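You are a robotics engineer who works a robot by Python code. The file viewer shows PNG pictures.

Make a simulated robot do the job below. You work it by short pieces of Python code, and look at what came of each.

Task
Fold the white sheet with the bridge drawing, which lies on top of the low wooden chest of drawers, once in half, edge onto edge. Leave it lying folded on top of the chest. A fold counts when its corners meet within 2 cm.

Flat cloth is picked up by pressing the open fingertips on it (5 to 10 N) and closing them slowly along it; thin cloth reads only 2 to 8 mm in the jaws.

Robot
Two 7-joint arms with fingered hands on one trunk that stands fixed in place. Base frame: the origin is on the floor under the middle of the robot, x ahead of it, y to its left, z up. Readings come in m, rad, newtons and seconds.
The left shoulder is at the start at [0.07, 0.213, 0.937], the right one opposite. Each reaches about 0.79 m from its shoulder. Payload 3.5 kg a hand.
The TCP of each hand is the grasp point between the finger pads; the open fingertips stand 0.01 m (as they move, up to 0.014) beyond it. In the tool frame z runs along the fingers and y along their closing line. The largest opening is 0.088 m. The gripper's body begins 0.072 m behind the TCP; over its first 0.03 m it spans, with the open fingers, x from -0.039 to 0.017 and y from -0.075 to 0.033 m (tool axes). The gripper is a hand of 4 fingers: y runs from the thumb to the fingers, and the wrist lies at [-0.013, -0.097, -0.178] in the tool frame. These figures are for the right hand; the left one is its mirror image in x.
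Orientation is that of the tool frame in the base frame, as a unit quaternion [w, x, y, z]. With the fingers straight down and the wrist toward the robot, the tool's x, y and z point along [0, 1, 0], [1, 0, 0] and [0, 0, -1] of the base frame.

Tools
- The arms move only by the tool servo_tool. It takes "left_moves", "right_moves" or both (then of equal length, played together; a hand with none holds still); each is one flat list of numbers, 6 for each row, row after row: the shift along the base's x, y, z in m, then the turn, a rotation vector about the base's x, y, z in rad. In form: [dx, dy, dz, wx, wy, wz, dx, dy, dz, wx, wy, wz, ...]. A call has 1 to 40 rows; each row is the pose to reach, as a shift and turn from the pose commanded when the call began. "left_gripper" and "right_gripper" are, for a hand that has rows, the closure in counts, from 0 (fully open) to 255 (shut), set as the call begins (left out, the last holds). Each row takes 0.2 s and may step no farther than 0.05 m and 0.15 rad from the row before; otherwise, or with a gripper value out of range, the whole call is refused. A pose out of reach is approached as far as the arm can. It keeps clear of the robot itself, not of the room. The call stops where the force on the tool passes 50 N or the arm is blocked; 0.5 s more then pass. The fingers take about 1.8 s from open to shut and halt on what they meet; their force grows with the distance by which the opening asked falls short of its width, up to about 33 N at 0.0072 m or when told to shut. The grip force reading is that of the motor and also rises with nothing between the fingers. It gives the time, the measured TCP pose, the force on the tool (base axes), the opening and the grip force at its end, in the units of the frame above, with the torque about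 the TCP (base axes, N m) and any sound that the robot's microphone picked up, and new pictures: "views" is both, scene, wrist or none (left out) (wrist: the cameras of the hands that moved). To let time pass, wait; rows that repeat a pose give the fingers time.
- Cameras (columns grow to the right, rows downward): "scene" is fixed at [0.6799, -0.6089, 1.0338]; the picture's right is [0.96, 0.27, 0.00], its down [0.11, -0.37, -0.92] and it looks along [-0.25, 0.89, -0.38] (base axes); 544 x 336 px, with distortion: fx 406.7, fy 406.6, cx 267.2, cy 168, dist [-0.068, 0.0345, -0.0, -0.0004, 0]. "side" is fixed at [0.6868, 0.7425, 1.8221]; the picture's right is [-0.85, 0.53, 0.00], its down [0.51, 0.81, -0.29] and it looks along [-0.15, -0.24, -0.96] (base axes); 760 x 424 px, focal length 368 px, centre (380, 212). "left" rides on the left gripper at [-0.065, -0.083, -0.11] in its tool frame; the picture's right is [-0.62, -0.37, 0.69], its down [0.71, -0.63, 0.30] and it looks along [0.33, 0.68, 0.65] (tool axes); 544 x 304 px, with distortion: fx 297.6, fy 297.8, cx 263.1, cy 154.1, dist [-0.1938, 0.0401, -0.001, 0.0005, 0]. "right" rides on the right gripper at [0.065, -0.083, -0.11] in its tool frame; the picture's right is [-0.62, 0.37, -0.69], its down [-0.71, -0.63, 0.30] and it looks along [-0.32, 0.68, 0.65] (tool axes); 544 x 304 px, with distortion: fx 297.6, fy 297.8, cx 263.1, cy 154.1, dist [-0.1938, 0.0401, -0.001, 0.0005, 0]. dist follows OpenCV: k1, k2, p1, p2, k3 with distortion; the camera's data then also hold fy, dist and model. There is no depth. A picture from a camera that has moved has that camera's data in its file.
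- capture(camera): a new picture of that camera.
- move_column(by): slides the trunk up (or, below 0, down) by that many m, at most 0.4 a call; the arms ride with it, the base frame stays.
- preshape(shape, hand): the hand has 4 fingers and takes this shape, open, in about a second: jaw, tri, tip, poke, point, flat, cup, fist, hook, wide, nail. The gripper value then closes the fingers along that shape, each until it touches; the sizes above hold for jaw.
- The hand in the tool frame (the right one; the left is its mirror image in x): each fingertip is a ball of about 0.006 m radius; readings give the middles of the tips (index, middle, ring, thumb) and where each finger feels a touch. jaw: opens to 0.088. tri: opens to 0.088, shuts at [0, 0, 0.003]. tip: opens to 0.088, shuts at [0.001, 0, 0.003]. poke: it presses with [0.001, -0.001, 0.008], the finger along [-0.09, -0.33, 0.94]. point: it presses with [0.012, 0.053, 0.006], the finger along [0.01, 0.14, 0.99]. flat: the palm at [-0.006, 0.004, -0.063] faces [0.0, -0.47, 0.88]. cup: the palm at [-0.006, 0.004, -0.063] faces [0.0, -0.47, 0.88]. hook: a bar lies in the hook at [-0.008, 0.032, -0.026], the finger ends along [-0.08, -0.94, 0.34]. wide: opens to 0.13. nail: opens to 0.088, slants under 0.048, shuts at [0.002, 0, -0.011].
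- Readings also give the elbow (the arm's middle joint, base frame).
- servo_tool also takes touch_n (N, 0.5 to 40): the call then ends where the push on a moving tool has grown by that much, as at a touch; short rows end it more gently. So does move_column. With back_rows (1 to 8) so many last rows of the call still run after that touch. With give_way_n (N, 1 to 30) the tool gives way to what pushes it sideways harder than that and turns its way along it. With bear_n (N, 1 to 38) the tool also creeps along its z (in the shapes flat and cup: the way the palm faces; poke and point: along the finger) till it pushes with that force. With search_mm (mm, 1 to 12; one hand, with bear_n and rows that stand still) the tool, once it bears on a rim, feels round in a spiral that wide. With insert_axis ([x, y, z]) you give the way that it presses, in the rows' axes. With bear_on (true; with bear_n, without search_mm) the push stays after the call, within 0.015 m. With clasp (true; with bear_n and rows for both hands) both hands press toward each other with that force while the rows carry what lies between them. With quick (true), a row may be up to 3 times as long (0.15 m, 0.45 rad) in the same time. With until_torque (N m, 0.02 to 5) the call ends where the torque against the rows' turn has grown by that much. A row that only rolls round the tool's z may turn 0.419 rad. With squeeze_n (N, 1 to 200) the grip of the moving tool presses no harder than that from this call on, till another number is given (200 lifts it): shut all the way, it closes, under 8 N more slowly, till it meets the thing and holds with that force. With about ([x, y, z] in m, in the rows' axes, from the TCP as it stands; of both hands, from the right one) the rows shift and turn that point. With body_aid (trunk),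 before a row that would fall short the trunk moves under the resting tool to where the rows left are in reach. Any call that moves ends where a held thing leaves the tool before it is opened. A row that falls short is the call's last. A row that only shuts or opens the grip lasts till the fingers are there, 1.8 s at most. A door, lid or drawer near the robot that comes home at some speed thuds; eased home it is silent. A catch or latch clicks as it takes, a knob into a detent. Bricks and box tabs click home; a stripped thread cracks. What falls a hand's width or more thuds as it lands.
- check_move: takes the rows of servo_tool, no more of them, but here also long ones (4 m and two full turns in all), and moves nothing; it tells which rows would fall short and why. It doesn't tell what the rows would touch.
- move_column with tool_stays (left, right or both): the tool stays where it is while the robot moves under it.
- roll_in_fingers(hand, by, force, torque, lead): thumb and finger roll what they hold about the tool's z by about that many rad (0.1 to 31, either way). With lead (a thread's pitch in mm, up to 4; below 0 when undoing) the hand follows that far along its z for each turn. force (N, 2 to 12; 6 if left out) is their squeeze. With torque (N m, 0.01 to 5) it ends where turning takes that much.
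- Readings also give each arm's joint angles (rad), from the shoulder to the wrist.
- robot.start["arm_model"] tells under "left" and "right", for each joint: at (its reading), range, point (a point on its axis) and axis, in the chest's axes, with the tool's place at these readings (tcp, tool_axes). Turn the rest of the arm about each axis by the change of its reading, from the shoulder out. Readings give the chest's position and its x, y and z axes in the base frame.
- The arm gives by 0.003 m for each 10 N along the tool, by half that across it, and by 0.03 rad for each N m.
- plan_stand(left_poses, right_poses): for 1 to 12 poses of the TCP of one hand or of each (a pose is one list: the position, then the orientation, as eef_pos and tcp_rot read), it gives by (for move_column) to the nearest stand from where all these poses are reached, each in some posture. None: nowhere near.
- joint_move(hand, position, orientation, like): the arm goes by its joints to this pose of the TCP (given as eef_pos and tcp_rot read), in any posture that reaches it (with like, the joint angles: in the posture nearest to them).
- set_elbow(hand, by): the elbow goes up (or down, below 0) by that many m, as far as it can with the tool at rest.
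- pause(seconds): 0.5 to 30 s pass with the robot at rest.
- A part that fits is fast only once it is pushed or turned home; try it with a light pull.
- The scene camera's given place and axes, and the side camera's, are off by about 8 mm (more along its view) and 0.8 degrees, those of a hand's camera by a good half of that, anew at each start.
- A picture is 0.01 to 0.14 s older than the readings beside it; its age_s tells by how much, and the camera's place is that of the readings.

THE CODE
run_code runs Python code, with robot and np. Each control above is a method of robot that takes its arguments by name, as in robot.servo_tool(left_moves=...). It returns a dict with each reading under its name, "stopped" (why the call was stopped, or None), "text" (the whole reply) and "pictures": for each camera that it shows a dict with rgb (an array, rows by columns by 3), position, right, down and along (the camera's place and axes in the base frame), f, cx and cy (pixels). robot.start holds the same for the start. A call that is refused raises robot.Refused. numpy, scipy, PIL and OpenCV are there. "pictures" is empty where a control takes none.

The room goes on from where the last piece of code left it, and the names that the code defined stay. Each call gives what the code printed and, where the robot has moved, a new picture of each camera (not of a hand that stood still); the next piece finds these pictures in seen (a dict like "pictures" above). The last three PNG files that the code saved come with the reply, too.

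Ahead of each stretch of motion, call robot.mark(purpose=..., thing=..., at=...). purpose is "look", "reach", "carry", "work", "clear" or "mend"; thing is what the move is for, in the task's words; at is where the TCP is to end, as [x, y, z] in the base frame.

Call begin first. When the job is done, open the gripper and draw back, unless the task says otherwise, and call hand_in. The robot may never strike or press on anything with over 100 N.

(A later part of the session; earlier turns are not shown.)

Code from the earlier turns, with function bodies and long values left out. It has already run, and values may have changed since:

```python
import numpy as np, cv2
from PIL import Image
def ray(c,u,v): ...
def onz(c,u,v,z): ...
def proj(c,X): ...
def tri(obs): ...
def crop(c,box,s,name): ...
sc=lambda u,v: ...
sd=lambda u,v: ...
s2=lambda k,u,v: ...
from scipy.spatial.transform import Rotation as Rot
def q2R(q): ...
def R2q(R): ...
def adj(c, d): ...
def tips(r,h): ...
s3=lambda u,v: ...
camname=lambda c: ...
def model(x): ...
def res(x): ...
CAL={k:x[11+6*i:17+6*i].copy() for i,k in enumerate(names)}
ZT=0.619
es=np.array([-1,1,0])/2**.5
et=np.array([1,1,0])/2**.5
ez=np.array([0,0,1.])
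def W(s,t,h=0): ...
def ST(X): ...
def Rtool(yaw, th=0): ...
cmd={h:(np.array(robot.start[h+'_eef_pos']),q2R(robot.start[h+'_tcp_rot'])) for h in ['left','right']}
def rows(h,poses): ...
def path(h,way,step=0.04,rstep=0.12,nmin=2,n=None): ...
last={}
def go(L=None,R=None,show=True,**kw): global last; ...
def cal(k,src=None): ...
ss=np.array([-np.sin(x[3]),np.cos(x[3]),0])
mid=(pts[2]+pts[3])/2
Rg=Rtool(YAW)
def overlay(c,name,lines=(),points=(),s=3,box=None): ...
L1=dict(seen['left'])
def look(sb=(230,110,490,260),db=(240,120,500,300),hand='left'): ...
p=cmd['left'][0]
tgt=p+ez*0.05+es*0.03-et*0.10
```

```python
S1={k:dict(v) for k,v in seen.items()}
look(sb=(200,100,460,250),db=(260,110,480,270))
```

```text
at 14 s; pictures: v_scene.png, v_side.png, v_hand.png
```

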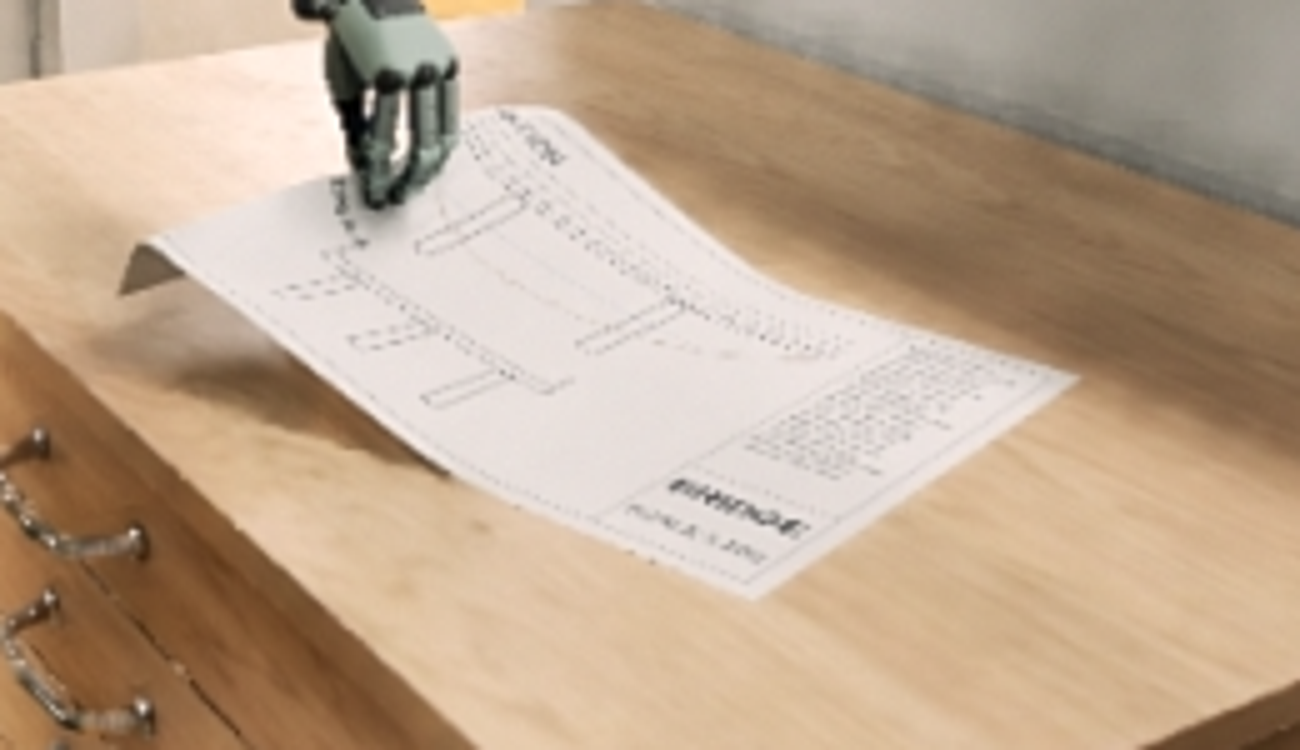

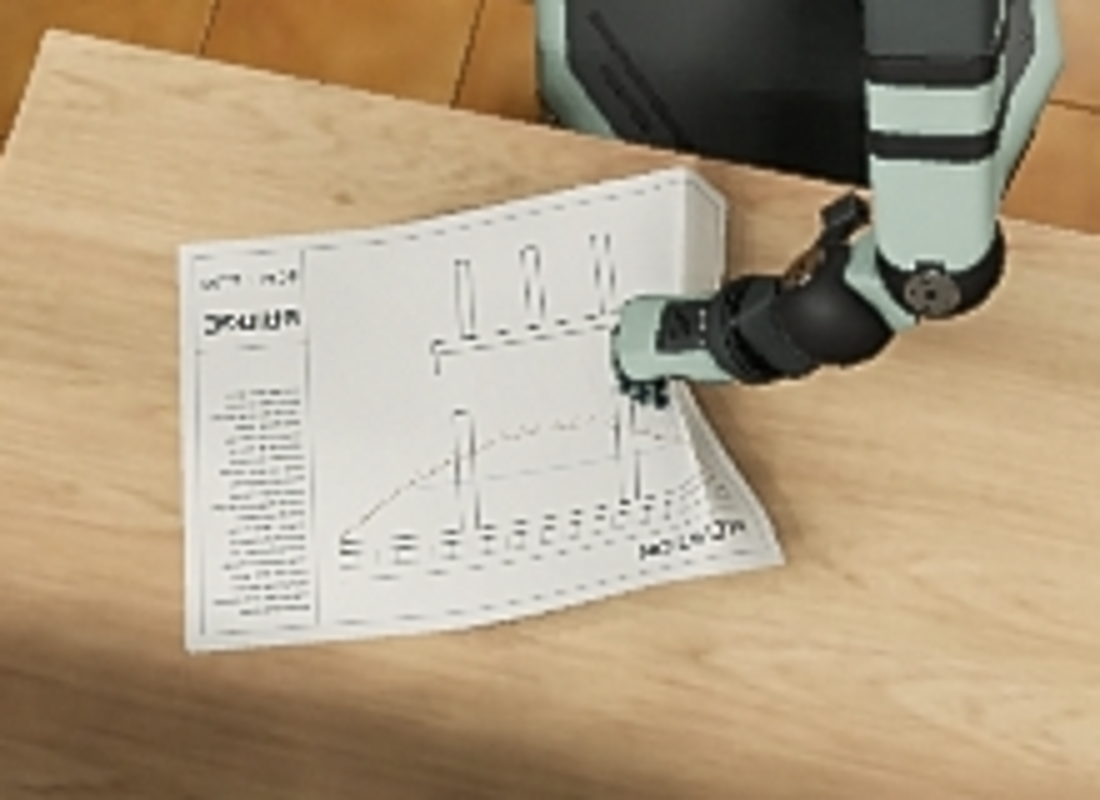

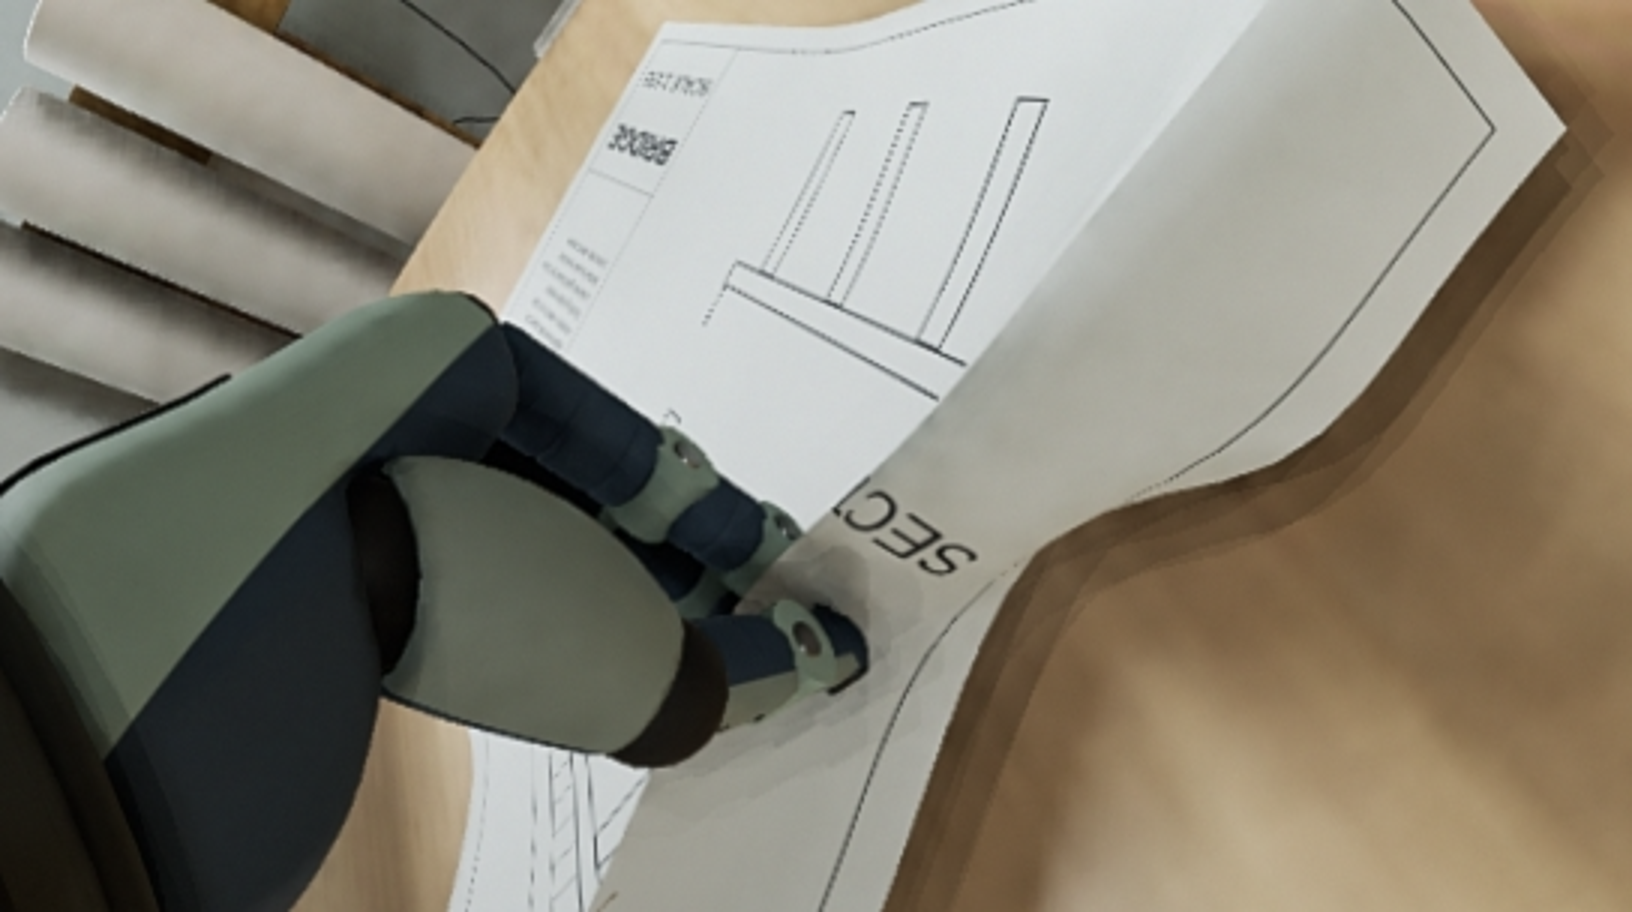

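```python
def px(k,u,v,s,off=(0,0),src=None): return (cal(k,src),off[0]+(u+.5)/s-.5,off[1]+(v+.5)/s-.5)
a=lambda u,v:px('scene',u,v,5,(200,100));b=lambda u,v:px('side',u,v,5,(260,110));l=lambda u,v:px('left',u,v,3)
F={'A':[a(756,600),b(181,247),l(663,22)],'B':[a(1081,377),b(189,653)],'D':[a(118,296),b(727,205),l(1566,127)],'ridgeN':[a(145,243),b(688,168)],
'pier1':[a(427,404),b(462,260),l(848,111)],'pier2':[a(356,345),b(531,247),l(918,102)],'pier3':[a(280,294),b(600,234),l(1033,98)],'tb':[a(603,520),b(303,251),l(737,50)],
'ep1':[a(582,350),b(461,411)]}
for k,o in F.items():
    X,e=tri(o);print(k,np.round(ST(X),4),e)
# profile of the near edge: intersect scene rays with the upright plane through A and ridgeN
A=tri(F['A'])[0];N=tri(F['ridgeN'])[0];u=N-A;u[2]=0;u/=np.linalg.norm(u);n=np.cross(u,ez)
print('heading',np.degrees(np.arctan2(u@et,u@es)))
for uv in [(756,600),(650,556),(560,522),(500,497),(445,468),(380,420),(300,361),(220,298),(160,250),(145,243)]:
    o,d=ray(*a(*uv));X=o+d*((A-o)@n)/(d@n);print(round((X-A)@u,3),round(X[2]-ZT,3))
```

```text
A [0.1451 0.148  0.0005] [np.float64(0.001), np.float64(0.0018), np.float64(0.0022)]
B [0.2346 0.4327 0.    ] [np.float64(0.0001), np.float64(0.0001)]
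D [0.5214 0.0409 0.02  ] [np.float64(0.0005), np.float64(0.0026), np.float64(0.0022)]
ridgeN [0.4904 0.0425 0.0594] [np.float64(0.0009), np.float64(0.0009)]
pier1 [0.3465 0.1202 0.0113] [np.float64(0.0002), np.float64(0.0009), np.float64(0.0008)]
pier2 [0.3933 0.1071 0.0266] [np.float64(0.0013), np.float64(0.001), np.float64(0.0017)]
pier3 [0.4405 0.0922 0.039 ] [np.float64(0.0004), np.float64(0.0011), np.float64(0.0013)]
tb [0.2306 0.1335 0.    ] [np.float64(0.0028), np.float64(0.0015), np.float64(0.0025)]
ep1 [0.3727 0.2283 0.0059] [np.float64(0.001), np.float64(0.001)]
heading -16.99597523176083
-0.001 0.001
0.05 0.001
0.097 -0.0
0.13 0.0
0.162 0.003
0.201 0.014
0.252 0.028
0.306 0.045
0.349 0.058
0.36 0.059
at 14 s; pictures: none, as the robot has not moved
```

```python
from scipy.optimize import minimize
def strip(Lg,xe,he,th,phi0,Ltot=0.37,N=37,kc=0.5):
    ds=Ltot/N
    def f(p):
        y=np.cumsum(np.sin(p))*ds;xx=np.sum(np.cos(p))*ds
        q=np.r_[0,p];dq=np.diff(q)
        E=Lg**3*np.sum(dq**2)/(2*ds)+np.sum(y)*ds+kc*Lg**3/0.042*(p[-1]-th)**2/2
        pen=np.minimum(y,0);E+=2e3*np.sum(pen**2)/2+2e3*((xx-xe)**2+(y[-1]-he)**2)/2
        g=Lg**3*(dq-np.r_[dq[1:],0])/ds
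        w=ds+2e3*pen;w[-1]+=2e3*(y[-1]-he)
        g+=np.cos(p)*ds*np.cumsum(w[::-1])[::-1]-2e3*(xx-xe)*np.sin(p)*ds
        g[-1]+=kc*Lg**3/0.042*(p[-1]-th)
        return E*100,g*100
    p=minimize(f,phi0,jac=True,method='L-BFGS-B',options=dict(maxiter=5000,maxfun=20000,ftol=1e-14,gtol=1e-9)).x
    X=np.c_[np.r_[0,np.cumsum(np.cos(p))*ds],np.r_[0,np.cumsum(np.sin(p))*ds]]
    return p,X,-2e3*(X[-1,0]-xe)
arc=[(0.355,0.06,0),(0.32,0.12,8),(0.27,0.17,18),(0.21,0.19,30),(0.15,0.175,42),(0.10,0.13,52),(0.06,0.07,58),(0.045,0.015,60)]
im=np.full((900,1000,3),255,np.uint8)
for j,Lg in enumerate([0.06,0.08,0.11]):
    p=np.linspace(0,0.4,37);Fs=[]
    for xe,he,th in arc:
        p,X,Fx=strip(Lg,xe,he,np.radians(90+th),p);Fs.append(round(Fx,3))
        cv2.polylines(im,[np.int32(np.c_[50+X[:,0]*1300,280+300*j-X[:,1]*1300])],False,(0,0,0),1)
    print(Lg,Fs,'loop end',X[:,0].max().round(3),'high',X[:,1].max().round(3))
Image.fromarray(im).save('arc.png')
# where is the ridge on the sheet?  use the drawing seen before the pinch
cL=adj(L1,CAL['left'])
for nm,uv in {'S':(1125,615),'C':(1072,555),'T':(1050,530),'deckend':(1018,350)}.items():
    X=onz(cL,*s3(*uv),0.620);print(nm,'from edge CD',round((mid-X)@ss,4),'across',round((X-mid)@np.cross(ss,ez),4))
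```

```text
0.06 [np.float64(0.216), np.float64(0.113), np.float64(0.047), np.float64(-0.014), np.float64(-0.05), np.float64(-0.055), np.float64(-0.033), np.float64(-0.004)] loop end 0.189 high 0.055
0.08 [np.float64(0.243), np.float64(0.105), np.float64(0.034), np.float64(-0.034), np.float64(-0.072), np.float64(-0.069), np.float64(-0.029), np.float64(0.02)] loop end 0.184 high 0.065
0.11 [np.float64(0.304), np.float64(0.084), np.float64(-0.003), np.float64(-0.083), np.float64(-0.123), np.float64(-0.095), np.float64(0.003), np.float64(0.115)] loop end 0.179 high 0.073
S from edge CD 0.0278 across -0.0305
C from edge CD 0.0451 across -0.0297
T from edge CD 0.0529 across -0.0294
deckend from edge CD 0.0924 across -0.0502
at 14 s; pictures: arc.png
```

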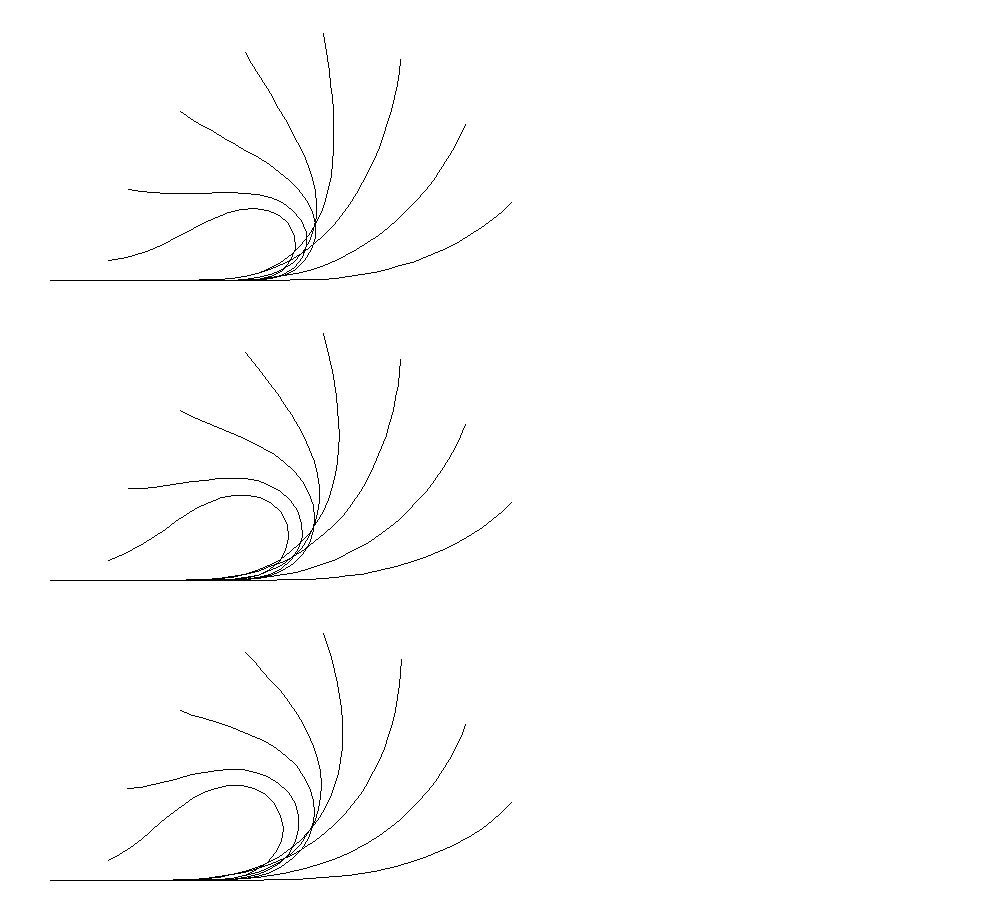

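```python
def frame(hd):
    u=np.cos(np.radians(hd))*es+np.sin(np.radians(hd))*et; v=np.cross(u,ez); return u,v   # u: AB->CD, v: near->far
def plan(ps,pt,hd,the=60):
    u,v=frame(hd);Pn=W(ps,pt,0);M=Pn-u*0.355
    yaw=-45-hd
    Lp=[(Pn+ez*0.06,Rtool(-45))]+[(M+u*a_+ez*h_,Rtool(yaw,t_*the/60)) for a_,h_,t_ in [(0.31,0.13,8),(0.25,0.195,18),(0.18,0.215,30),(0.12,0.19,42),(0.08,0.14,52),(0.06,0.07,58),(0.055,0.016,60)]]
    A_=M-v*0.148
    pin=(A_+u*0.025-v*0.012+ez*0.011,Rtool(45-hd))
    hov=(pin[0]+ez*0.08,pin[1])
    Rp=[hov]+[pin]*7
    Lp+= [Lp[-1]]*3
    pr=M+u*0.12-v*0.07
    Rp+=[(pin[0]+ez*0.09-v*0.02,pin[1]),(pr+ez*0.09,pin[1]),(pr+ez*0.013,pin[1])]
    return Lp,Rp
for ps,pt,hd,the in [(0.68,0.165,-10,60),(0.66,0.17,-10,60),(0.68,0.18,-6,60),(0.68,0.18,-6,45),(0.72,0.17,-6,60)]:
    Lp,Rp=plan(ps,pt,hd,the)
    r=robot.check_move(left_moves=rows('left',Lp),right_moves=rows('right',Rp));print(ps,pt,hd,the,r['text'],'\n')
```

```text
0.68 0.165 -10 60 right hand would fall short: row 10, 11 (row 10: the arm would meet the robot's body; short by 0.068 m and 0.0 rad; no clear posture reaches the last pose from here; it does with the tool turned by [0.262, 0.052, 0.0] rad about the base axes; with body_aid the robot looks for a place from which the rows are in reach)
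left fingertips at the last pose, as now bent (base frame): [[0.522, 0.32, 0.63], [0.531, 0.332, 0.631], [0.539, 0.342, 0.635], [0.522, 0.326, 0.64]]
right fingertips at the last pose, as now bent (base frame): [[0.457, 0.343, 0.63], [0.469, 0.336, 0.629], [0.481, 0.328, 0.632], [0.405, 0.259, 0.631]] 

0.66 0.17 -10 60 right hand would fall short: row 10, 11 (row 10: the arm would meet the robot's body; short by 0.049 m and 0.0 rad; no clear posture reaches the last pose from here; it does with the tool turned by [0.262, 0.052, 0.0] rad about the base axes; with body_aid the robot looks for a place from which the rows are in reach)
left fingertips at the last pose, as now bent (base frame): [[0.54, 0.31, 0.63], [0.548, 0.321, 0.631], [0.557, 0.331, 0.635], [0.539, 0.315, 0.64]]
right fingertips at the last pose, as now bent (base frame): [[0.475, 0.333, 0.63], [0.487, 0.326, 0.629], [0.499, 0.318, 0.632], [0.422, 0.249, 0.631]] 

0.68 0.18 -6 60 right hand would fall short: row 10, 11 (row 10: the arm would meet the robot's body; short by 0.071 m and 0.0 rad; no clear posture reaches the last pose from here; it does with the tool turned by [0.262, 0.035, 0.0] rad about the base axes; with body_aid the robot looks for a place from which the rows are in reach)
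left fingertips at the last pose, as now bent (base frame): [[0.52, 0.314, 0.63], [0.529, 0.325, 0.631], [0.538, 0.335, 0.635], [0.52, 0.32, 0.64]]
right fingertips at the last pose, as now bent (base frame): [[0.457, 0.342, 0.63], [0.469, 0.334, 0.629], [0.48, 0.325, 0.632], [0.399, 0.262, 0.631]] 

0.68 0.18 -6 45 right hand would fall short: row 10, 11 (row 10: the arm would meet the robot's body; short by 0.068 m and 0.0 rad; no clear posture reaches the last pose from here; it does with the tool turned by [0.262, 0.035, 0.0] rad about the base axes; with body_aid the robot looks for a place from which the rows are in reach)
left fingertips at the last pose, as now bent (base frame): [[0.521, 0.314, 0.629], [0.53, 0.325, 0.631], [0.538, 0.335, 0.635], [0.519, 0.321, 0.638]]
right fingertips at the last pose, as now bent (base frame): [[0.457, 0.342, 0.63], [0.469, 0.334, 0.629], [0.48, 0.325, 0.632], [0.399, 0.262, 0.631]] 

0.72 0.17 -6 60 right hand would fall short: row 10, 11 (row 10: the arm would meet the robot's body; short by 0.116 m and 0.0 rad; no clear posture reaches the last pose from here; it does with the tool turned by [0.262, 0.035, 0.0] rad about the base axes; with body_aid the robot looks for a place from which the rows are in reach)
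left fingertips at the last pose, as now bent (base frame): [[0.485, 0.336, 0.63], [0.494, 0.346, 0.631], [0.503, 0.356, 0.635], [0.485, 0.341, 0.64]]
right fingertips at the last pose, as now bent (base frame): [[0.422, 0.363, 0.63], [0.433, 0.355, 0.629], [0.444, 0.346, 0.632], [0.363, 0.283, 0.631]]
at 14 s; pictures: scene, side
```

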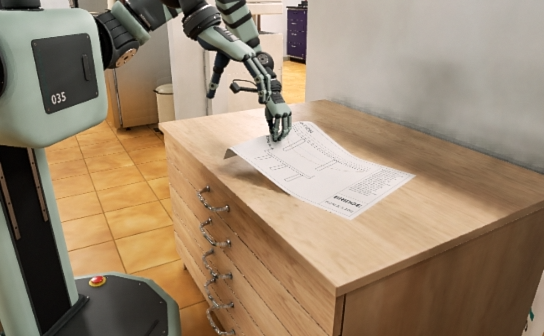

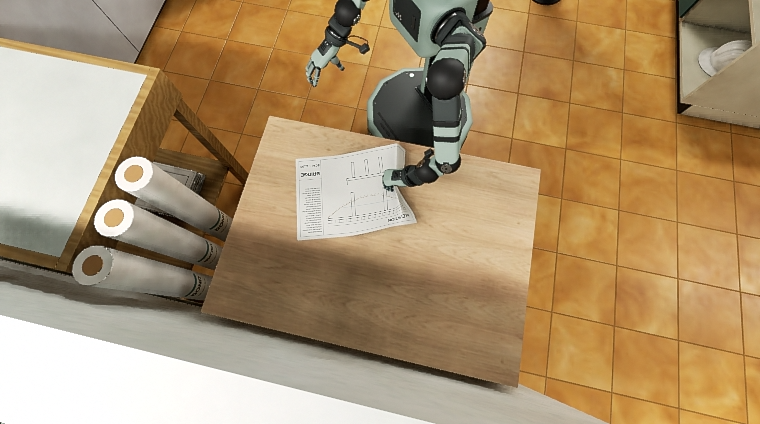

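```python
def chk(L=None,R=None):
    a={}
    if L is not None:a['left_moves']=rows('left',L)
    if R is not None:a['right_moves']=rows('right',R)
    t=robot.check_move(**a)['text'];return ' | '.join(q[:230] for q in t.split('\n') if 'fingertips' not in q)
for ps,pt,hd,the in [(0.62,0.17,-11,55),(0.60,0.17,-12,50),(0.60,0.15,-14,50),(0.58,0.16,-14,45),(0.58,0.16,-14,60),(0.56,0.16,-15,45),(0.62,0.15,-13,60)]:
    Lp,Rp=plan(ps,pt,hd,the);print(ps,pt,hd,the,chk(Lp,Rp))
print()
for s_ in [0.3,0.35,0.4,0.45,0.5]:
    out=[]
    for t_ in [0.05,0.1,0.14,0.18,0.22]:
        o=''
        for th in [0,-20]:
            q=robot.plan_stand(right_poses=[list(map(float,W(s_,t_,0.012)))+list(map(float,R2q(Rtool(55,th))))])
            o+=str(q.get('by') if isinstance(q,dict) else q)+'/'
        out.append(o)
    print(s_,out)
print(q)
```

```text
0.62 0.17 -11 55 left hand would fall short: row 8, 9, 10, 11 (row 8: the arm is stretched; short by 0.017 m and 0.017 rad; the last pose is in reach with the trunk moved by -0.05 m; with body_aid the robot looks for a place from which the rows ar | right hand would fall short: row 10, 11 (row 10: the arm would meet the robot's body; short by 0.049 m and 0.0 rad; no clear posture reaches the last pose from here; it does with the tool turned by [0.262, 0.052, 0.0] rad about th
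0.6 0.17 -12 50 left hand would fall short: row 8, 9, 10, 11 (row 8: the arm is stretched; short by 0.026 m and 0.017 rad; the last pose is in reach with the trunk moved by -0.1 m; with body_aid the robot looks for a place from which the rows are | right hand would fall short: row 10, 11 (row 10: the arm would meet the robot's body; short by 0.035 m and 0.0 rad; the last pose is in reach with the trunk moved by -0.05 m; with body_aid the robot looks for a place from which th
0.6 0.15 -14 50 right hand would fall short: row 10, 11 (row 10: the arm would meet the robot's body; short by 0.025 m and 0.0 rad; another posture of the arm reaches the last pose; with body_aid the robot looks for a place from which the rows ar
0.58 0.16 -14 45 left hand would fall short: row 8, 9, 10, 11 (row 8: the arm is stretched; short by 0.022 m and 0.017 rad; the last pose is in reach with the trunk moved by -0.05 m; with body_aid the robot looks for a place from which the rows ar | right hand would fall short: row 10 (row 10: the arm would meet the robot's body; short by 0.019 m and 0.0 rad; another posture of the arm reaches the last pose; with body_aid the robot looks for a place from which the rows are in
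0.58 0.16 -14 60 left hand would fall short: row 7, 8, 9, 10, 11 (row 7: the arm is stretched; short by 0.064 m and 0.087 rad; no clear posture reaches the last pose from here; it does with the tool turned by [-0.035, -0.419, -0.314] rad about the
0.56 0.16 -15 45 left hand would fall short: row 7, 8, 9, 10, 11 (row 7: the arm is stretched; short by 0.02 m and 0.017 rad; no clear posture reaches the last pose from here; it does with the tool turned by [0.035, -0.454, -0.262] rad about the b
0.62 0.15 -13 60 left hand would fall short: row 8, 9, 10, 11 (row 8: the arm is stretched; short by 0.037 m and 0.017 rad; the last pose is in reach with the trunk moved by -0.1 m; with body_aid the robot looks for a place from which the rows are | right hand would fall short: row 10, 11 (row 10: the arm would meet the other arm; short by 0.039 m and 0.0 rad; another posture of the arm reaches the last pose; with body_aid the robot looks for a place from which the rows are i

0.3 ['0.0/0.0/', '-0.1/0.0/', '0.0/-0.1/', 'None/-0.1/', 'None/None/']
0.35 ['0.0/0.0/', '-0.2/0.0/', '0.0/-0.1/', 'None/0.0/', 'None/-0.1/']
0.4 ['0.0/0.0/', '-0.1/0.0/', 'None/-0.1/', 'None/0.0/', 'None/None/']
0.45 ['0.0/0.0/', 'None/0.0/', 'None/-0.1/', 'None/-0.1/', 'None/None/']
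0.5 ['None/0.0/', 'None/-0.1/', 'None/None/', 'None/None/', 'None/None/']
{'stopped': None, 'text': 'by: None', 'by': None, 'pictures': {}}
at 14 s; pictures: scene, side
```

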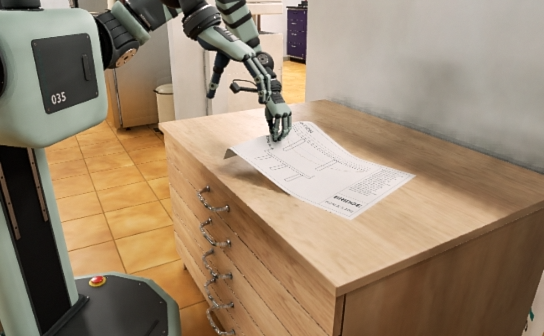

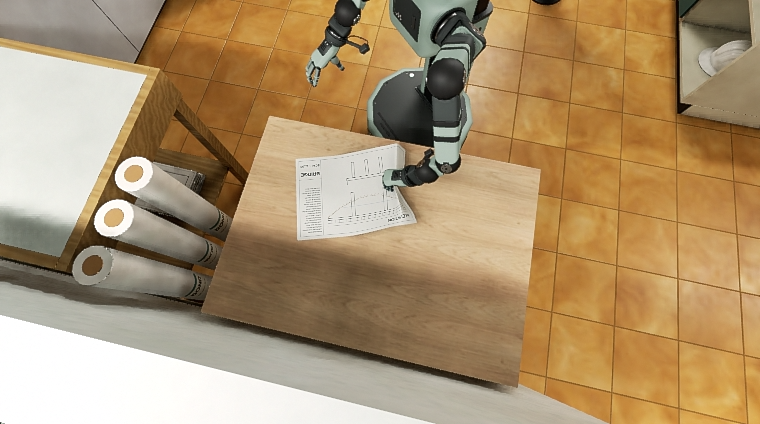

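```python
robot.mark(purpose='reach',thing='white sheet with the bridge drawing',at=[float(v) for v in W(0.29,0.01,0.08)])
r=robot.preshape(shape='flat',hand='right');print(r['text'])
```

```text
time: 14.9
left_eef_pos: [0.4185, 0.3843, 0.6782]
left_tcp_rot: [0.001, 0.92, 0.393, 0.0]
left_ft_force: [0.0, 0.3, 0.0]
left_wrist_torque: [-0.02, 0.0, 0.01]
left_width: 0.0
left_grasp_force: 15.1
left_shape: jaw
left_fingertips: [[-0.004, 0.0032, 0.0039], [0.0098, 0.0021, 0.003], [0.023, -0.001, -0.0002], [0.0009, -0.0083, 0.0027]]
left_joint angles: [2.325, 0.463, -0.745, 1.864, -0.96, -0.241, -1.258]
left_elbow: [0.2718, 0.3617, 1.1004]
right_eef_pos: [0.4387, 0.0436, 0.868]
right_tcp_rot: [0.0, 0.707, 0.707, -0.001]
right_ft_force: [1.0, 0.7, 0.4]
right_wrist_torque: [0.05, 0.02, -0.03]
right_width: 0.0
right_grasp_force: 0.1
right_shape: flat
right_fingertips: [[0.0091, 0.0788, -0.0169], [-0.0087, 0.0853, -0.0117], [-0.026, 0.0774, -0.0149], [0.0413, 0.0429, -0.037]]
right_joint angles: [2.62, -0.052, 1.117, 1.888, 1.002, -0.243, 0.346]
right_elbow: [0.2266, -0.1737, 1.1842]
trunk travel left (down, up): [-0.5, 0.34]
chest position: [0.0026, 0.0009, 0.9375]
chest axes: [[1.0, 0.0, -0.0027], [0.0, 1.0, -0.0017], [0.0027, 0.0017, 1.0]]
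at 15 s; pictures: scene, right, side
```

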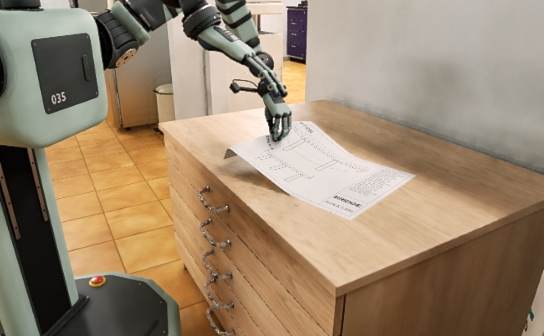

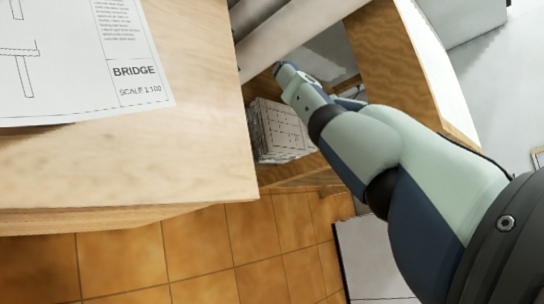

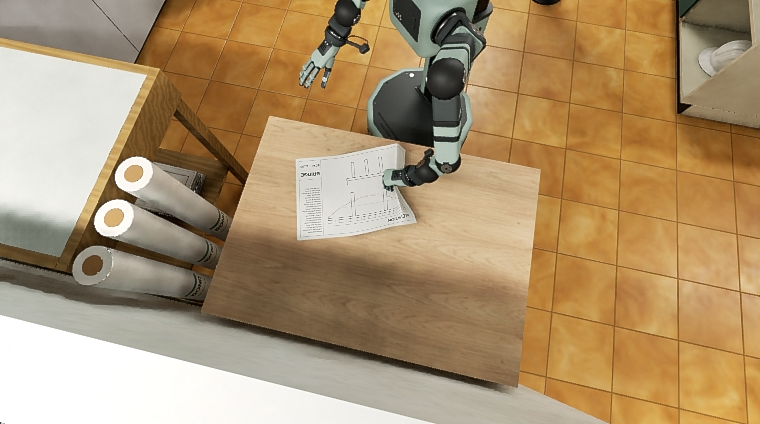

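```python
FT=np.array([-0.0087,0.0853,-0.0117])
def flatpose(X,yaw,th=-12):
    R=Rtool(yaw,th);R=Rot.from_rotvec(R[:,1]*np.radians(-3)).as_matrix()@R
    return (X+ez*0.0075-R@FT,R)
p_,R_=flatpose(W(.3,.1,0),56);print(np.round(ST(p_+np.array(r['right_fingertips'])@R_.T),4))
def plan(ps,pt,hd,the=60):
    u,v=frame(hd);Pn=W(ps,pt,0);M=Pn-u*0.355
    yaw=-45-hd
    Lp=[(Pn+ez*0.06,Rtool(-45))]+[(M+u*a_+ez*h_,Rtool(yaw,t_*the/60)) for a_,h_,t_ in [(0.31,0.13,8),(0.25,0.195,18),(0.18,0.215,30),(0.12,0.19,42),(0.08,0.14,52),(0.065,0.07,58),(0.062,0.016,60)]]
    A_=M-v*0.148
    X=A_+u*0.02+v*0.025
    Rp=[flatpose(X+ez*0.04,45-hd)]+[flatpose(X,45-hd)]*7
    Lp+= [Lp[-1]]*5
    pr=M+u*0.13-v*0.03
    Rp+=[flatpose(X+ez*0.05-v*0.05,45-hd),flatpose(pr+ez*0.08,45-hd),flatpose(pr,45-hd),flatpose(M+u*0.2-v*0.03,50-hd),flatpose(M+u*0.2-v*0.13,50-hd)]
    return Lp,Rp
for ps,pt,hd,the in [(0.66,0.16,-11,60),(0.64,0.16,-11,55),(0.63,0.15,-13,52),(0.65,0.15,-13,60),(0.64,0.17,-10,52)]:
    Lp,Rp=plan(ps,pt,hd,the);print(ps,pt,hd,the,chk(Lp,Rp))
```

```text
[[0.3163 0.0894 0.0103]
 [0.3    0.1    0.0075]
 [0.2816 0.0948 0.0099]
 [0.3415 0.0449 0.0208]]
0.66 0.16 -11 60 every row is in reach
0.64 0.16 -11 55 every row is in reach
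0.63 0.15 -13 52 every row is in reach
0.65 0.15 -13 60 every row is in reach
0.64 0.17 -10 52 every row is in reach
at 15 s; pictures: scene, side
```

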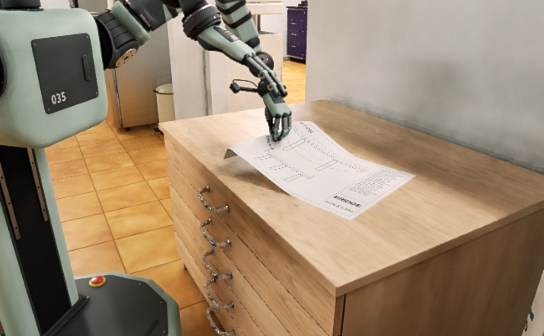

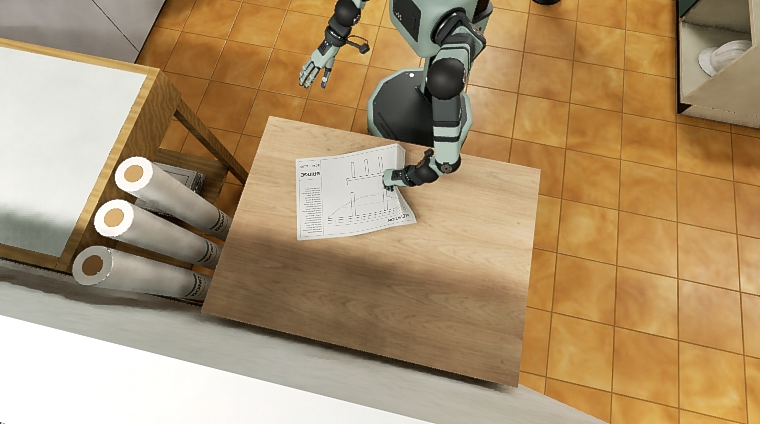

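```python
Lp,Rp=plan(0.65,0.16,-11)
robot.mark(purpose='carry',thing='white sheet with the bridge drawing',at=[float(v) for v in Lp[0][0]])
n=14
r=go(L=path('left',[(W(0.58,0.16,0.062),Rg),(W(0.65,0.16,0.066),Rg)],n=n),R=path('right',[Rp[0]],n=n))
```

```text
left st [0.6518 0.1604 0.0658] tips [[0.6485, 0.1564, 0.0619], [0.6499, 0.1702, 0.0628], [0.6533, 0.1833, 0.0659], [0.6601, 0.1611, 0.0631]]
right st [0.2901 0.0213 0.0189] tips [[0.3158, 0.0918, 0.0556], [0.2987, 0.1052, 0.0544], [0.2786, 0.0999, 0.0568], [0.3334, 0.053, 0.0659]]
time: 18.3
left_eef_pos: [0.298, 0.4709, 0.6848]
left_tcp_rot: [0.003, 0.919, 0.393, 0.0]
left_ft_force: [-0.1, 0.5, -0.3]
left_wrist_torque: [0.0, -0.04, 0.01]
left_width: 0.0
left_grasp_force: 15.2
left_shape: jaw
left_fingertips: [[-0.004, 0.0032, 0.0039], [0.0098, 0.0021, 0.003], [0.023, -0.001, -0.0002], [0.0009, -0.0083, 0.0027]]
left_joint angles: [2.45, 0.677, -1.152, 1.883, -1.129, -0.436, -1.539]
left_elbow: [0.2143, 0.4196, 1.0935]
right_eef_pos: [0.4554, 0.1168, 0.6379]
right_tcp_rot: [0.055, 0.293, 0.95, 0.092]
right_ft_force: [-0.4, -0.1, -0.2]
right_wrist_torque: [-0.01, -0.01, 0.0]
right_width: 0.0
right_grasp_force: 0.1
right_shape: flat
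right_fingertips: [[0.0106, 0.0801, -0.0211], [-0.0085, 0.0895, -0.0169], [-0.0274, 0.0812, -0.0202], [0.0344, 0.0483, -0.0397]]
right_joint angles: [1.969, -0.086, 0.658, 1.82, 0.014, 0.468, -0.838]
right_elbow: [0.3473, -0.1734, 1.0293]
left joints allow a turn about the tool's z of: [2.094, -5.411]
right joints allow a turn about the tool's z of: [1.222, -1.92]
trunk travel left (down, up): [-0.5, 0.34]
chest position: [0.0029, 0.0016, 0.9368]
chest axes: [[1.0, 0.0, -0.0027], [0.0, 1.0, -0.002], [0.0027, 0.002, 1.0]]
at 18 s; pictures: scene, right, left, side
```

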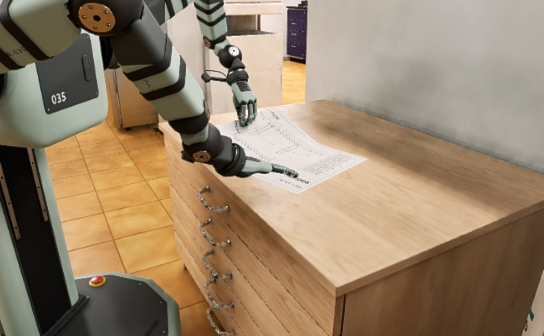

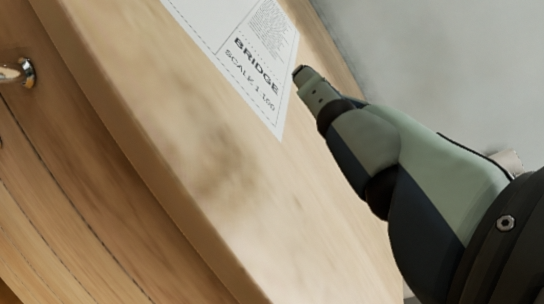

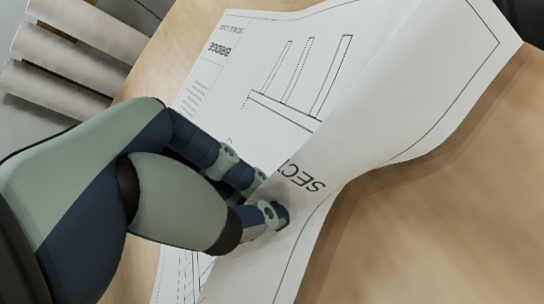

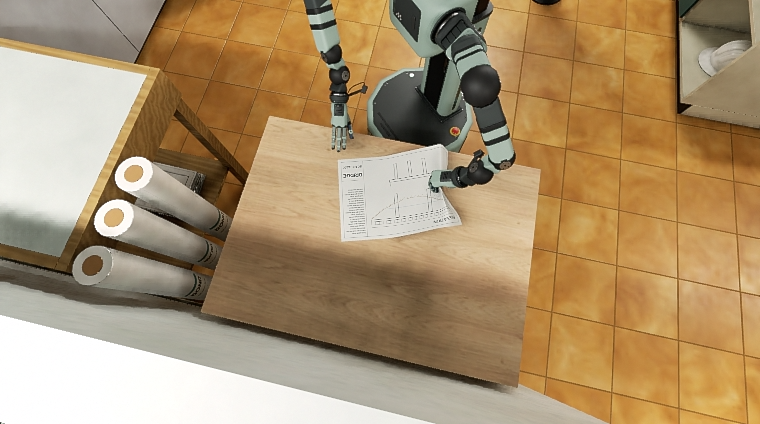

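```python
crop(seen['scene'],(150,80,410,230),5,'v_scene.png');crop(seen['side'],(290,110,510,270),5,'v_side.png');crop(seen['left'],(0,0,544,304),3,'v_hand.png')
```

```text
at 18 s; pictures: v_scene.png, v_side.png, v_hand.png
```

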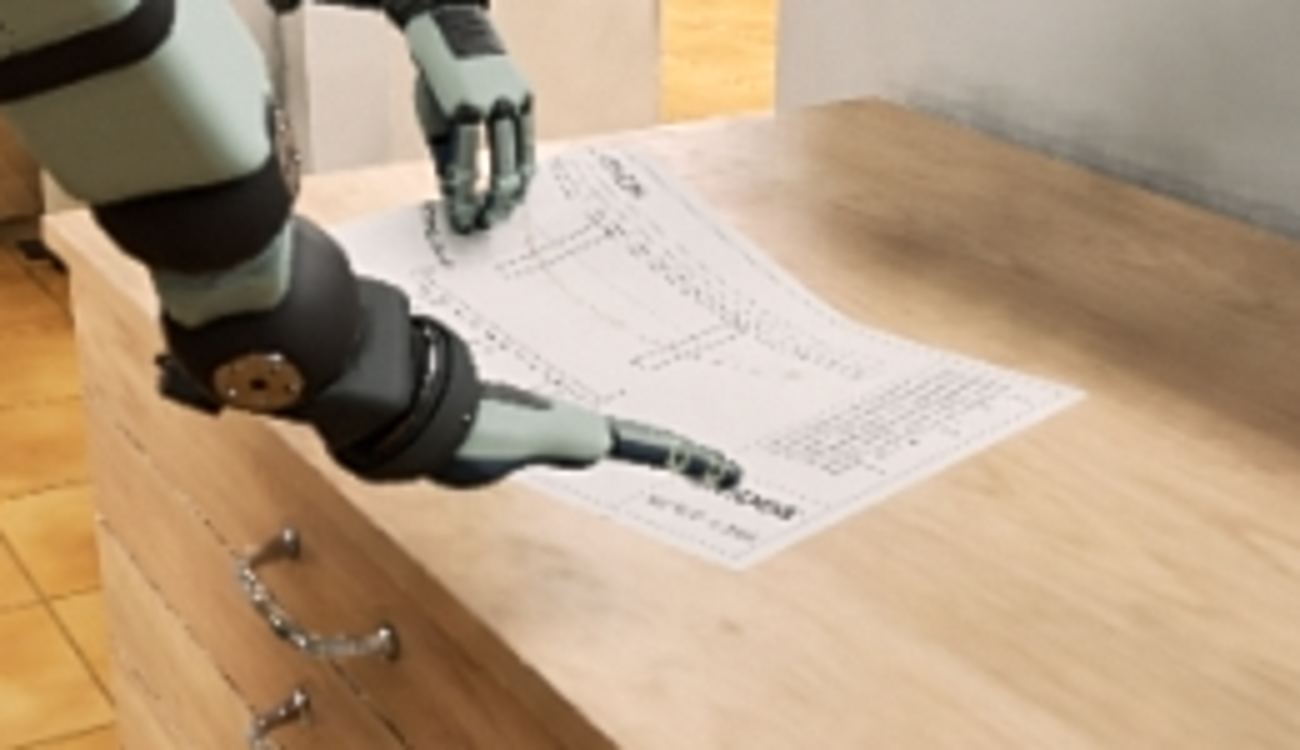

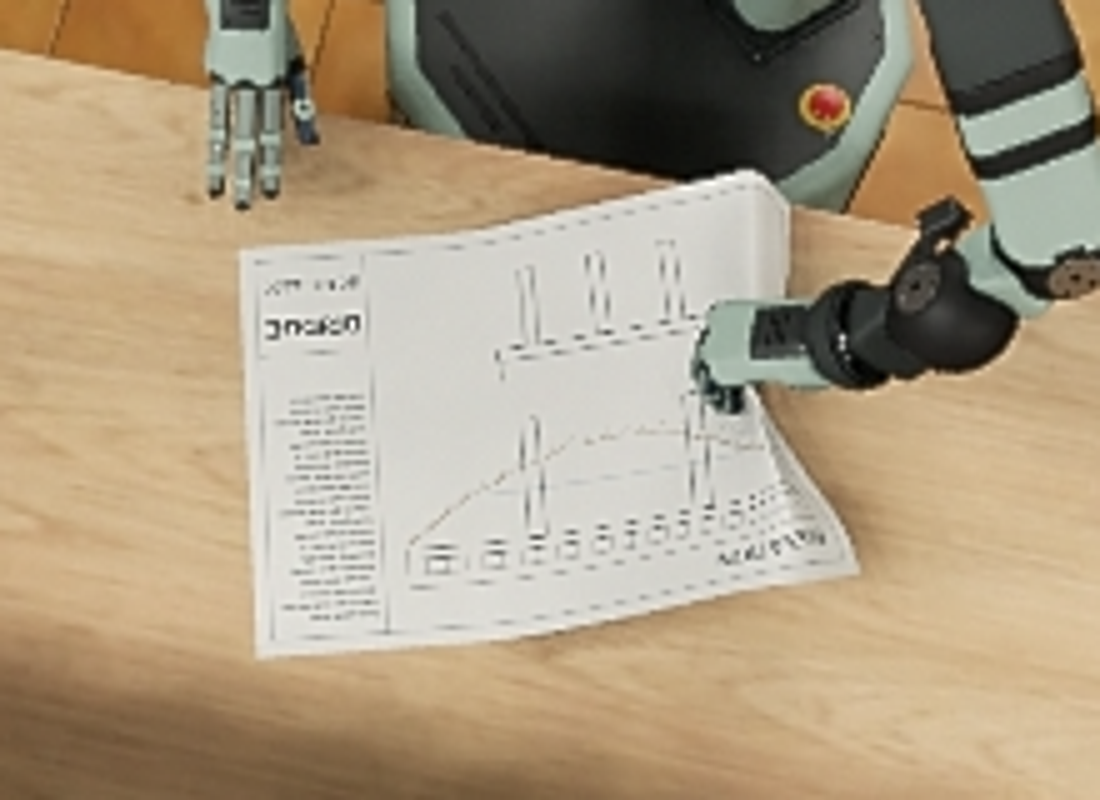

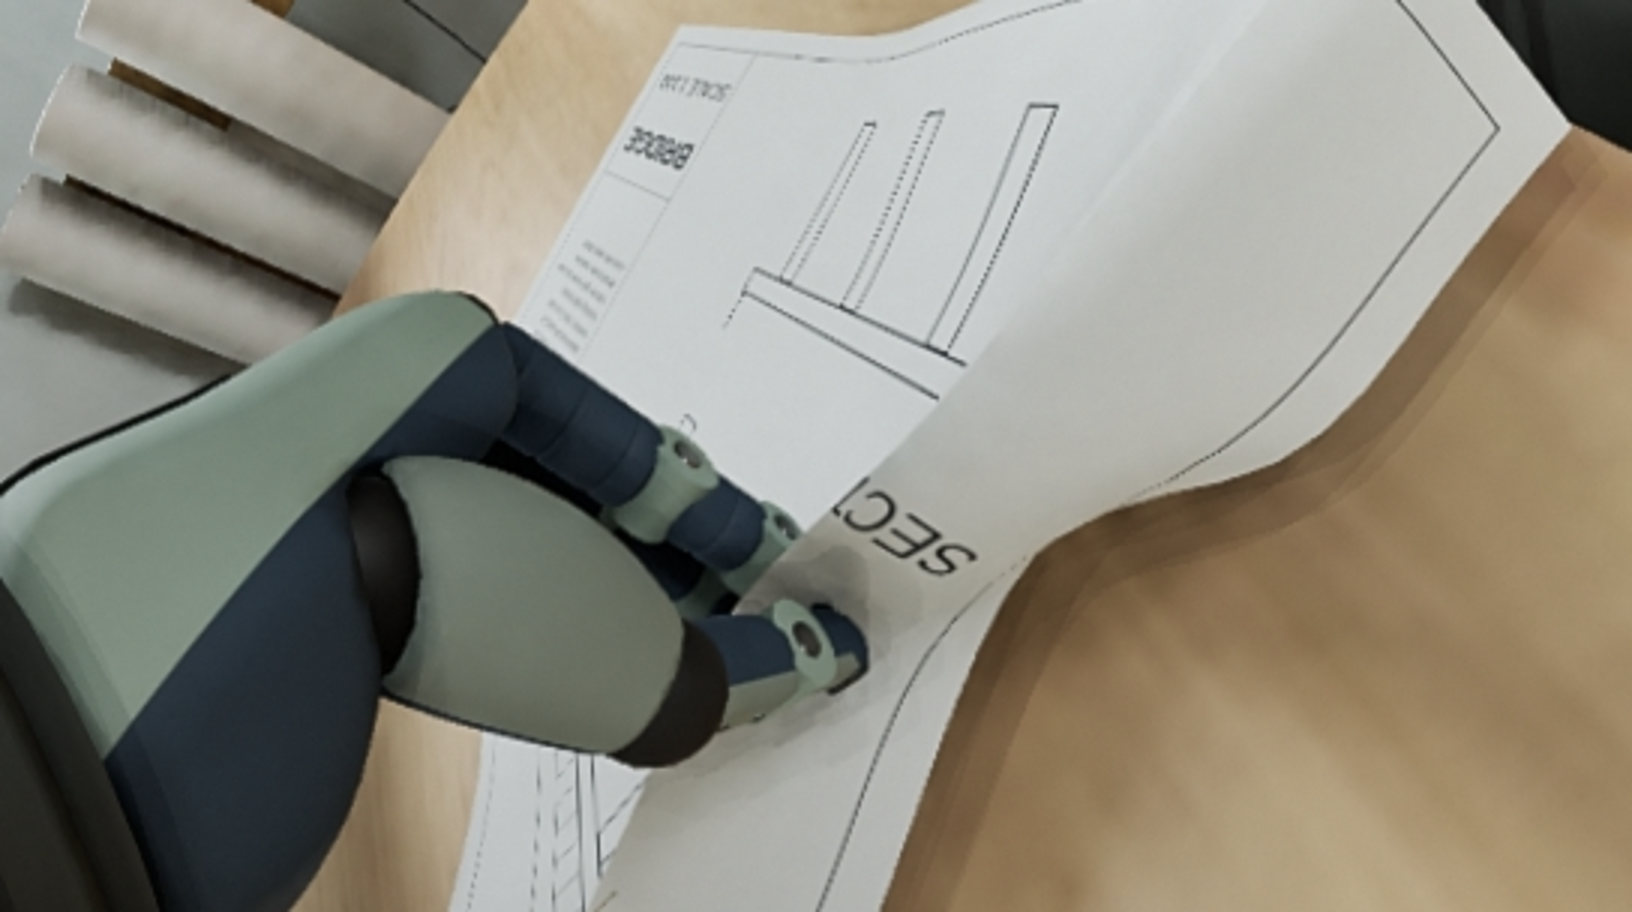

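```python
a=lambda u,v:px('scene',u,v,5,(150,80));b=lambda u,v:px('side',u,v,5,(290,110));l=lambda u,v:px('left',u,v,3)
F={'A':[a(738,571),b(240,251),l(680,25),px('right',281,142,1)],'B':[a(1089,395),b(257,659)],'D':[b(790,207),l(1570,125)]}
for k,o in F.items():
    X,e=tri(o);print(k,np.round(ST(X),4),e)
A=tri(F['A'])[0];B=tri(F['B'])[0];A[2]=B[2]=ZT
v=(B-A)/np.linalg.norm(B-A);u=np.cross(ez,v);M=(A+B)/2;hd=np.degrees(np.arctan2(u@et,u@es));print(hd,np.linalg.norm(B-A))
UV=lambda X:np.stack([(np.array(X)-M)@u,(np.array(X)-M)@v,np.array(X)[...,2]-ZT],-1)
print('TCP',UV(cmd['left'][0]),UV(tips(last,'left')))
def Rfold(th): return Rot.from_rotvec(v*np.radians(th)).as_matrix()@Rg
print(np.round(Rfold(60)[:,2]@u,2))
for the in [50,60,70]:
    Lp=[(M+u*a_+ez*h_,Rfold(t_*the/60)) for a_,h_,t_ in [(0.31,0.13,8),(0.25,0.195,18),(0.18,0.215,30),(0.12,0.19,42),(0.08,0.14,52),(0.065,0.07,58),(0.062,0.016,60)]]
    X=A+u*0.02+v*0.025
    Rp=[flatpose(X,45-hd)]*7
    Lp+= [Lp[-1]]*5
    pr=M+u*0.13-v*0.04
    Rp+=[flatpose(X+ez*0.05-v*0.05,45-hd),flatpose(pr+ez*0.08,45-hd),flatpose(pr,45-hd),flatpose(M+u*0.2-v*0.04,50-hd),flatpose(M+u*0.2-v*0.13,50-hd)]
    print(the,chk(Lp,Rp))
```

```text
A [2.933e-01 1.189e-01 1.000e-04] [np.float64(0.0004), np.float64(0.0016), np.float64(0.0022), np.float64(0.0017)]
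B [ 0.3783  0.4044 -0.0007] [np.float64(0.001), np.float64(0.001)]
D [0.6672 0.0151 0.0277] [np.float64(0.0019), np.float64(0.0019)]
-16.584912750685987 0.29784889206727194
TCP [ 0.33013743 -0.00776586  0.066     ] [[ 0.32971582 -0.01160892  0.06192717]
 [ 0.32714474  0.0019965   0.06278851]
 [ 0.32667186  0.01555871  0.06594019]
 [ 0.33952369 -0.00384747  0.06305211]]
0.87
50 every row is in reach
60 left hand would fall short: row 7, 8, 9, 10, 11, 12 (row 7: the arm would meet the robot's body; short by 0.055 m and 0.035 rad; no clear posture reaches the last pose from here; it does with the tool turned by [0.157, -0.244, -0.
70 left hand would fall short: row 6, 7, 8, 9, 10, 11, 12 (row 6: the arm would meet the robot's body; short by 0.057 m and 0.087 rad; no clear posture reaches the last pose from here; it does with the tool turned by [-0.14, -0.436,
at 18 s; pictures: scene, side
```

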